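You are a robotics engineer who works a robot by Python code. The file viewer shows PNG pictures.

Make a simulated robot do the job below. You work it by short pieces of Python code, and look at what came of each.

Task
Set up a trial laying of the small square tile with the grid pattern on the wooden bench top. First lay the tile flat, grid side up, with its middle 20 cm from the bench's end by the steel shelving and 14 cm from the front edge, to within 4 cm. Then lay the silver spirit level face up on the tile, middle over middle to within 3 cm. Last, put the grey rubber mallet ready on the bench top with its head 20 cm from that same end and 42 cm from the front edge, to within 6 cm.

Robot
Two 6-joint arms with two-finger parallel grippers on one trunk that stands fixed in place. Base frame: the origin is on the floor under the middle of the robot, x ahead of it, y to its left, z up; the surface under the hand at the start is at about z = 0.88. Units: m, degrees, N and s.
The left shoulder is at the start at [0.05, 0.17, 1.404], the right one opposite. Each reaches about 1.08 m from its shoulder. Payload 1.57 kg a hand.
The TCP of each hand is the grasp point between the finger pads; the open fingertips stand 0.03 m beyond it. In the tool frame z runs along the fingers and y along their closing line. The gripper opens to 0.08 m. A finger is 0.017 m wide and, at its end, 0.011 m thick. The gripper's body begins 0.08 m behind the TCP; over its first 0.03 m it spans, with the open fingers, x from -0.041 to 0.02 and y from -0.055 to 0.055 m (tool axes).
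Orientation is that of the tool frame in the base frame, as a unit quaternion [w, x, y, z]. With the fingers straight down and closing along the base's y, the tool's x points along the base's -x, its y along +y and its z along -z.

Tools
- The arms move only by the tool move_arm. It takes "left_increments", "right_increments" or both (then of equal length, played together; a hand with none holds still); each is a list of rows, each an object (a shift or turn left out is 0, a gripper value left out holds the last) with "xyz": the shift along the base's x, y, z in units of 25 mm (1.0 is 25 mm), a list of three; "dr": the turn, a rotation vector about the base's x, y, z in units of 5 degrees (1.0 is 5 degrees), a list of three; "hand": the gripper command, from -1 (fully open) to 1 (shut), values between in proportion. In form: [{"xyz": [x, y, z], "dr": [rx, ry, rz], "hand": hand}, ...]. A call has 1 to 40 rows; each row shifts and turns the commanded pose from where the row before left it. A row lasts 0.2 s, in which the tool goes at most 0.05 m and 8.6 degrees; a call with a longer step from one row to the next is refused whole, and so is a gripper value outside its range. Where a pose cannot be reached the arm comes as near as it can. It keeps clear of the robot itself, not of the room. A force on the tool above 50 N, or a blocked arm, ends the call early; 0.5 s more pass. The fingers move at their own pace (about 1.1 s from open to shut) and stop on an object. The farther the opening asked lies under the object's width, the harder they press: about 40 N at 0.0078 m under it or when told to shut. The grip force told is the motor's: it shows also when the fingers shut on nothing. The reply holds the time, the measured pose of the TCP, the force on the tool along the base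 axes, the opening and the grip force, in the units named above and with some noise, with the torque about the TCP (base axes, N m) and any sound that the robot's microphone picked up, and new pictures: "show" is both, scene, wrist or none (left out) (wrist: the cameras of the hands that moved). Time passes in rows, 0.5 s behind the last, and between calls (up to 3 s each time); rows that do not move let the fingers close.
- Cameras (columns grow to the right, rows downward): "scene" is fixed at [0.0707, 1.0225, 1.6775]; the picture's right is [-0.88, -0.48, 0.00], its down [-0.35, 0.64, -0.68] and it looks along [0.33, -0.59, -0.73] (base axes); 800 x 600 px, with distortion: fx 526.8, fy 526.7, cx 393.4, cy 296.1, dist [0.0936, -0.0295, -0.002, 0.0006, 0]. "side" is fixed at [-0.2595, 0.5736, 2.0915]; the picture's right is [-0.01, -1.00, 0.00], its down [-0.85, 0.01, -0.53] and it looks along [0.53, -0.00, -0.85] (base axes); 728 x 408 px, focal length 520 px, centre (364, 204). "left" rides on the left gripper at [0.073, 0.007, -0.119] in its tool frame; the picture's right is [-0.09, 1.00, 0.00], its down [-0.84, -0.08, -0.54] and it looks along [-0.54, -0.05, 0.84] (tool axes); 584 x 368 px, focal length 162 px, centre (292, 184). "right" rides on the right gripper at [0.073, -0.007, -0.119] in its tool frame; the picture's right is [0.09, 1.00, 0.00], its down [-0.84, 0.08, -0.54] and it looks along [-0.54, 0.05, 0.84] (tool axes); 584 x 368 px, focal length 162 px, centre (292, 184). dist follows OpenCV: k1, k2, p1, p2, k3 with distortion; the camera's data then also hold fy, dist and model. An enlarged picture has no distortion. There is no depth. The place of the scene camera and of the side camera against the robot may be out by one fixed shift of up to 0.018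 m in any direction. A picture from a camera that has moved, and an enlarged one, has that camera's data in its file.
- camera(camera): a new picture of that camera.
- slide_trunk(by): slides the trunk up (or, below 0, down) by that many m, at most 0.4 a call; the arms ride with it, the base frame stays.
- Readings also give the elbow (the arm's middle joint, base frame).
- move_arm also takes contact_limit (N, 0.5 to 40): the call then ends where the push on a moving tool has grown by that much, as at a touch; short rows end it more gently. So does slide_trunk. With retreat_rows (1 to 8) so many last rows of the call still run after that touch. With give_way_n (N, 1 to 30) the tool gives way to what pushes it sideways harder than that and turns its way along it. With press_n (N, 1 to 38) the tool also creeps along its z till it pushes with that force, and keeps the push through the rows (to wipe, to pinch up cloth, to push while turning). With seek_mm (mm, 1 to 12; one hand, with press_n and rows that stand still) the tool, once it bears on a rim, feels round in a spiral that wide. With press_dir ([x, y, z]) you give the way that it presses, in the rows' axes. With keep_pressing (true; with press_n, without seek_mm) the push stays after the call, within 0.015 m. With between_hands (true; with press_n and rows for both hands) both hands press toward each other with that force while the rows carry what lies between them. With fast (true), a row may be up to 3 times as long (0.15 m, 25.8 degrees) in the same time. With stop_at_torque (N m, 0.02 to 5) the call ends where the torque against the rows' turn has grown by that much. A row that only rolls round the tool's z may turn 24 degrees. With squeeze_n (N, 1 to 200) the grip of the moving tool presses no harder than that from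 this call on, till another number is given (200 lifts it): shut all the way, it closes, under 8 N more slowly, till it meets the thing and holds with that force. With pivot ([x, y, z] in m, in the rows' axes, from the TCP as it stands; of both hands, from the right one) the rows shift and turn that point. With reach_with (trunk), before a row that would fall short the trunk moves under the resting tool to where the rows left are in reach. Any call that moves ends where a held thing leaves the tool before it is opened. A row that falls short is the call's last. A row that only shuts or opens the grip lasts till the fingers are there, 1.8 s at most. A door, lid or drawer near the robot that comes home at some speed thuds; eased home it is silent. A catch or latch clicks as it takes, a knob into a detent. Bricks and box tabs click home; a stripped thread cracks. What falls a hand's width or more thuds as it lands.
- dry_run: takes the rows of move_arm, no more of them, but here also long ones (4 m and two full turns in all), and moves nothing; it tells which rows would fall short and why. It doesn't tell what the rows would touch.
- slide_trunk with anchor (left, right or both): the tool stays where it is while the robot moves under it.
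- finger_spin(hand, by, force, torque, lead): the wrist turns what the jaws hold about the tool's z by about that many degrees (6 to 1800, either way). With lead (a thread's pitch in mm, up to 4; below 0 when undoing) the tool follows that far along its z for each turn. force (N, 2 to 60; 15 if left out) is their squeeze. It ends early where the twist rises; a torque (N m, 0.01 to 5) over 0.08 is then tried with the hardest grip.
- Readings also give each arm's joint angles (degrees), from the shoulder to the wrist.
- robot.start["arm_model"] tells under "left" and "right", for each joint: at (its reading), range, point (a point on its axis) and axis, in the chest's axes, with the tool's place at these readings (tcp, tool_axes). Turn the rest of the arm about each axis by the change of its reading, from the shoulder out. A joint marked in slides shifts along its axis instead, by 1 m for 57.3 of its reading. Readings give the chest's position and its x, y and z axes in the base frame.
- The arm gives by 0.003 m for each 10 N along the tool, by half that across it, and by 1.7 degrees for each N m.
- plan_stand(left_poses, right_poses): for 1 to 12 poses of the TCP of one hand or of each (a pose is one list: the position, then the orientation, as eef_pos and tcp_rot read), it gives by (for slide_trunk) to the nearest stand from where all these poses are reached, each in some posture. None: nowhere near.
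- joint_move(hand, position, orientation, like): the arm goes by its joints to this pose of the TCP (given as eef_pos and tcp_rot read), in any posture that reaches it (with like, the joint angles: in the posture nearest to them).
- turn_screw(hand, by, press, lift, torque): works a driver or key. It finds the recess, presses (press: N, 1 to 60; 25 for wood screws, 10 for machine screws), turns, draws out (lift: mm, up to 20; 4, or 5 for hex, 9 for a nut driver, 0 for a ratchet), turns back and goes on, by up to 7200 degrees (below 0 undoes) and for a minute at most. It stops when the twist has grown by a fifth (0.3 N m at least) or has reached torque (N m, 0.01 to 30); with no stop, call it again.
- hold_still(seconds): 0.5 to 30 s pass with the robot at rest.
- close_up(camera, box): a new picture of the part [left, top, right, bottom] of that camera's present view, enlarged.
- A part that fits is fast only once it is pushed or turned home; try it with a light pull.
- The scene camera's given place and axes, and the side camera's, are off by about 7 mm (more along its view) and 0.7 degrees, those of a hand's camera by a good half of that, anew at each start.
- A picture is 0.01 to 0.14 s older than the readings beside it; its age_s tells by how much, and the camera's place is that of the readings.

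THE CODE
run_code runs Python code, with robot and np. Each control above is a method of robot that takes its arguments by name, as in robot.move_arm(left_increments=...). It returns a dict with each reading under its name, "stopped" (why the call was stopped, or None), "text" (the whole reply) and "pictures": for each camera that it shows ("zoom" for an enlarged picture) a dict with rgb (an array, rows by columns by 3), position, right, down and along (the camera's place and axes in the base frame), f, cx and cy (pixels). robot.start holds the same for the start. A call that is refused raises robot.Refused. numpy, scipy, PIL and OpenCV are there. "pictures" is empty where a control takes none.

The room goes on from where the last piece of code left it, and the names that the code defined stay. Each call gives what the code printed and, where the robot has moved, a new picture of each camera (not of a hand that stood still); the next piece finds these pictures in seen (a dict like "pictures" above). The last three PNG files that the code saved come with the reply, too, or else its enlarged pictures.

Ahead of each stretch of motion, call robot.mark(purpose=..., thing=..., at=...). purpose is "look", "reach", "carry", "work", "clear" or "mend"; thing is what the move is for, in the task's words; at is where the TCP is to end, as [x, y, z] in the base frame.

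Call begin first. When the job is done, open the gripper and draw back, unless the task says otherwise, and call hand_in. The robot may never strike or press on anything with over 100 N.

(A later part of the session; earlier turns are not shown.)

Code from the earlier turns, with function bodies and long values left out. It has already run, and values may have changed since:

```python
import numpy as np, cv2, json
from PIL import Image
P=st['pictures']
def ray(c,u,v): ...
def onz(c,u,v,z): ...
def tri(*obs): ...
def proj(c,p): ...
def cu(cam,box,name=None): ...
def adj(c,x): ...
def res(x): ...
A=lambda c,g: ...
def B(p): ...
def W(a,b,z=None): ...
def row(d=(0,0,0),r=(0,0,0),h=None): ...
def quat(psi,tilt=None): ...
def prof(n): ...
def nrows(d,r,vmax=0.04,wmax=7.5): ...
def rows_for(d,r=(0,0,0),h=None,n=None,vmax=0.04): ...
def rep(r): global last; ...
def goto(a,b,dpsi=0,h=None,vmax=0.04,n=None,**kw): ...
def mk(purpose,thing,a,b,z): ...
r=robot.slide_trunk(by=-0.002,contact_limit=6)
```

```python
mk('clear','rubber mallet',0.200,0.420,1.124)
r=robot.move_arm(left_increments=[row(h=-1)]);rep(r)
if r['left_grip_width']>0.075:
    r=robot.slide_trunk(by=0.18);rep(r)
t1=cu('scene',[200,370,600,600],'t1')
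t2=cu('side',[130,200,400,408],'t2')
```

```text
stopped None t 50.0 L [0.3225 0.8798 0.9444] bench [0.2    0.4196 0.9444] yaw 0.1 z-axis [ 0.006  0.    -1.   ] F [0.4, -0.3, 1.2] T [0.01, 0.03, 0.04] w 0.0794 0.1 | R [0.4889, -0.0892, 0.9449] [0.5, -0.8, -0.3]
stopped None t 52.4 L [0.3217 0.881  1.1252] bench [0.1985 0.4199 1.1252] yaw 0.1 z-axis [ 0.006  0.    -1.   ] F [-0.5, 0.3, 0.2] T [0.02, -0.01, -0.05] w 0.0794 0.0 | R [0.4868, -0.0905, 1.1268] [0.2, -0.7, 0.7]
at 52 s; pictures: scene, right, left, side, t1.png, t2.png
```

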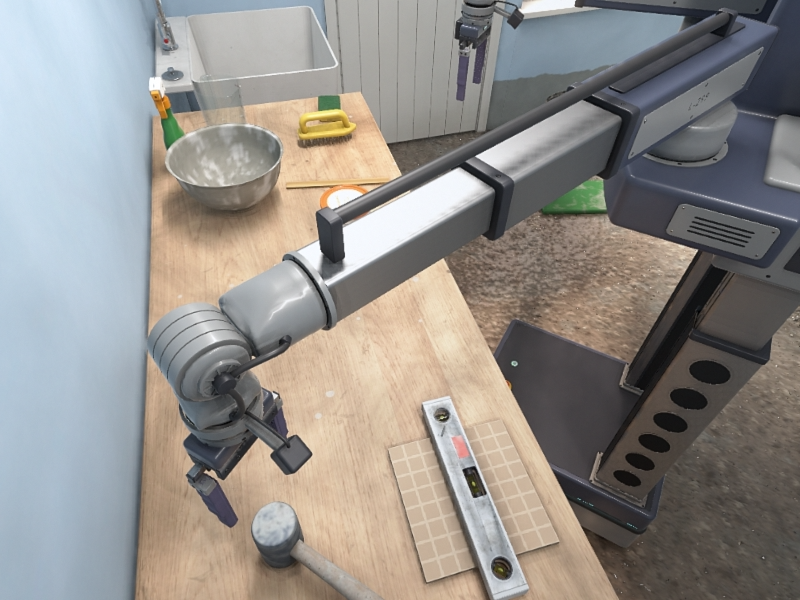

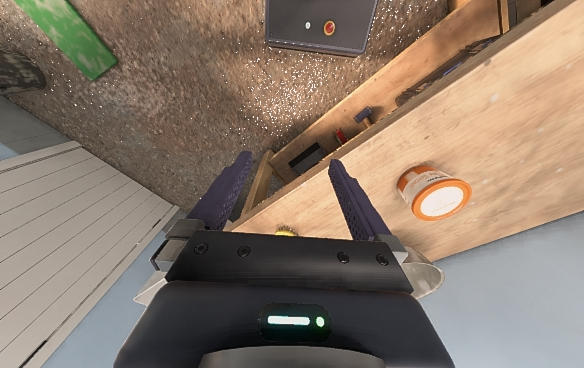

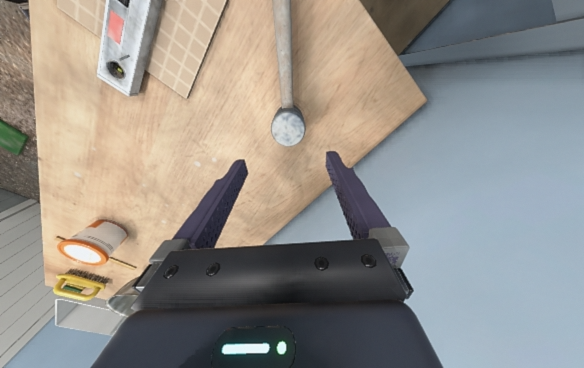

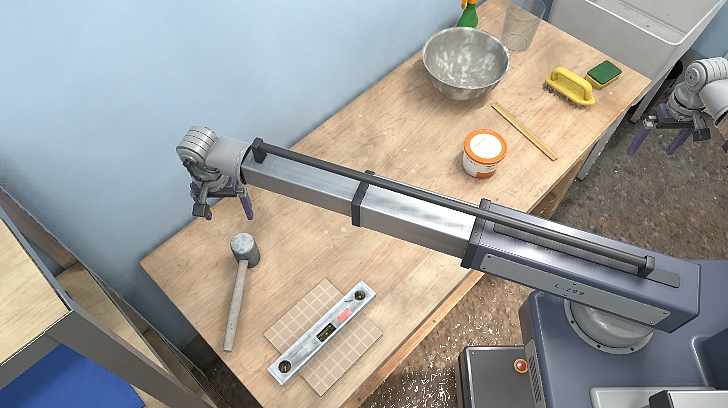

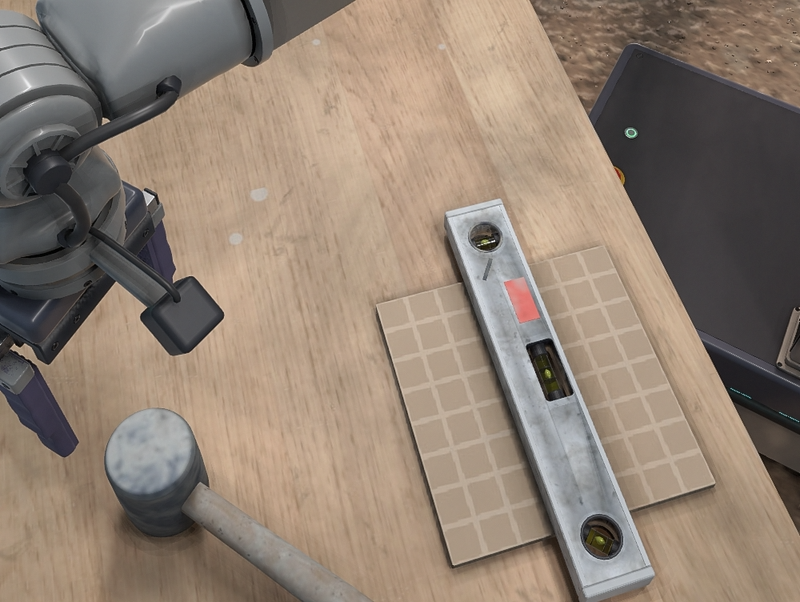

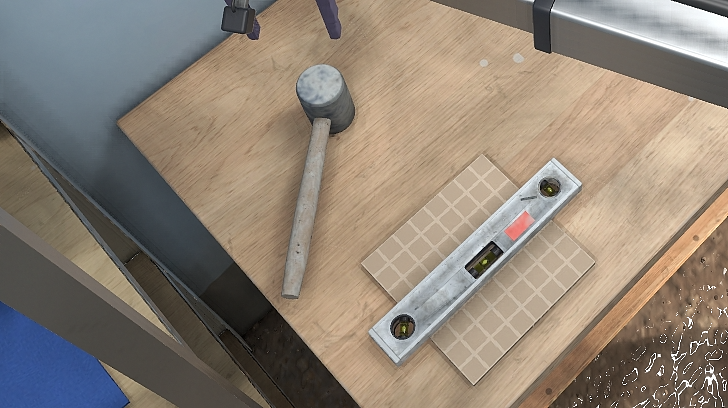

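```python
g1=A(t1,'scene');g2=A(t2,'side')
T=[B(tri((g1,*a),(g2,*b))[0]) for a,b in [((376,304),(484,153)),((604,245),(596,261)),((715,484),(473,385)),((452,564),(361,262))]]
print('tile',np.mean(T,0),[t[2] for t in T])
Lr=[B(tri((g1,*a),(g2,*b))[0]) for a,b in [((485,237),(549,187)),((602,536),(402,327))]]
print('level rings',Lr,np.mean(Lr,0))
print('mallet top',B(tri((g1,149,450),(g2,319,84))[0]),'handle end',B(onz(g2,290,297,0.926)))
hc=seen['left'];print('hand cam: corner',B(onz(hc,427,99,0.881)),'head',B(onz(hc,288,128,0.968)),'tile corner',B(onz(hc,187,98,0.8873)))
a=P['side']['rgb'][0:200,400:660];b=robot.camera(camera='side')['pictures']['side']['rgb'][0:200,400:660]
Image.fromarray(np.hstack([a,b])).resize((1300,500),Image.LANCZOS).save('cmp.png')
```

```text
tile [0.2037 0.1407 0.8859] [np.float64(0.8845505384012123), np.float64(0.8859273247237773), np.float64(0.8853427728382681), np.float64(0.8876846802589106)]
level rings [array([0.3233, 0.1411, 0.9102]), array([0.0878, 0.1406, 0.9106])] [0.2056 0.1408 0.9104]
mallet top [0.2035 0.4194 0.9695] handle end [0.0184 0.2518 0.926 ]
hand cam: corner [-0.0069  0.6004  0.881 ] head [0.1962 0.4103 0.968 ] tile corner [0.2945 0.2339 0.8873]
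at 52 s; pictures: cmp.png
```

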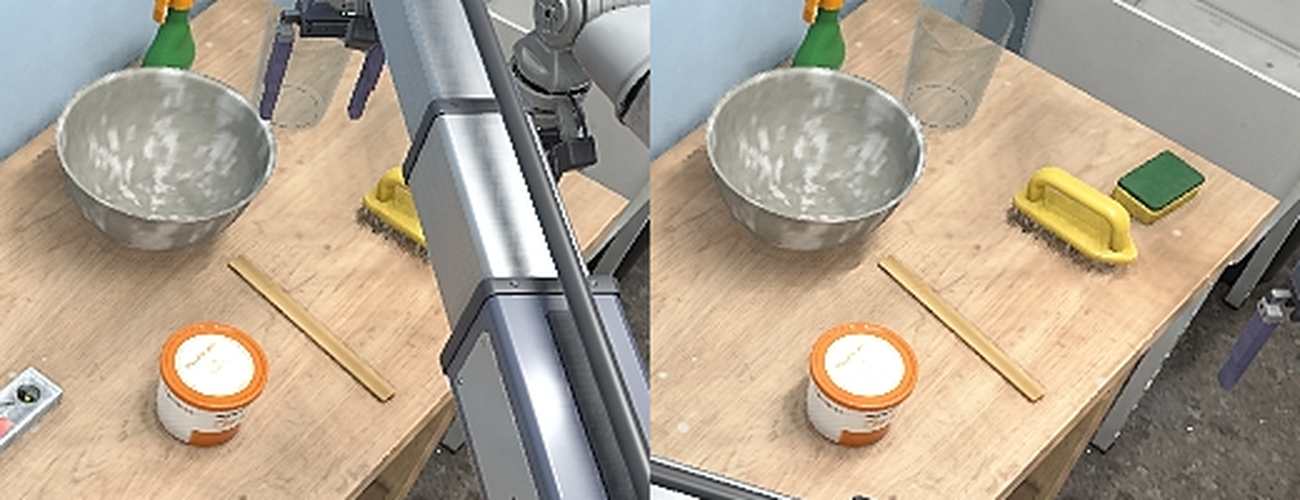

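Request:
hand_in()

```text
Handed in.
```

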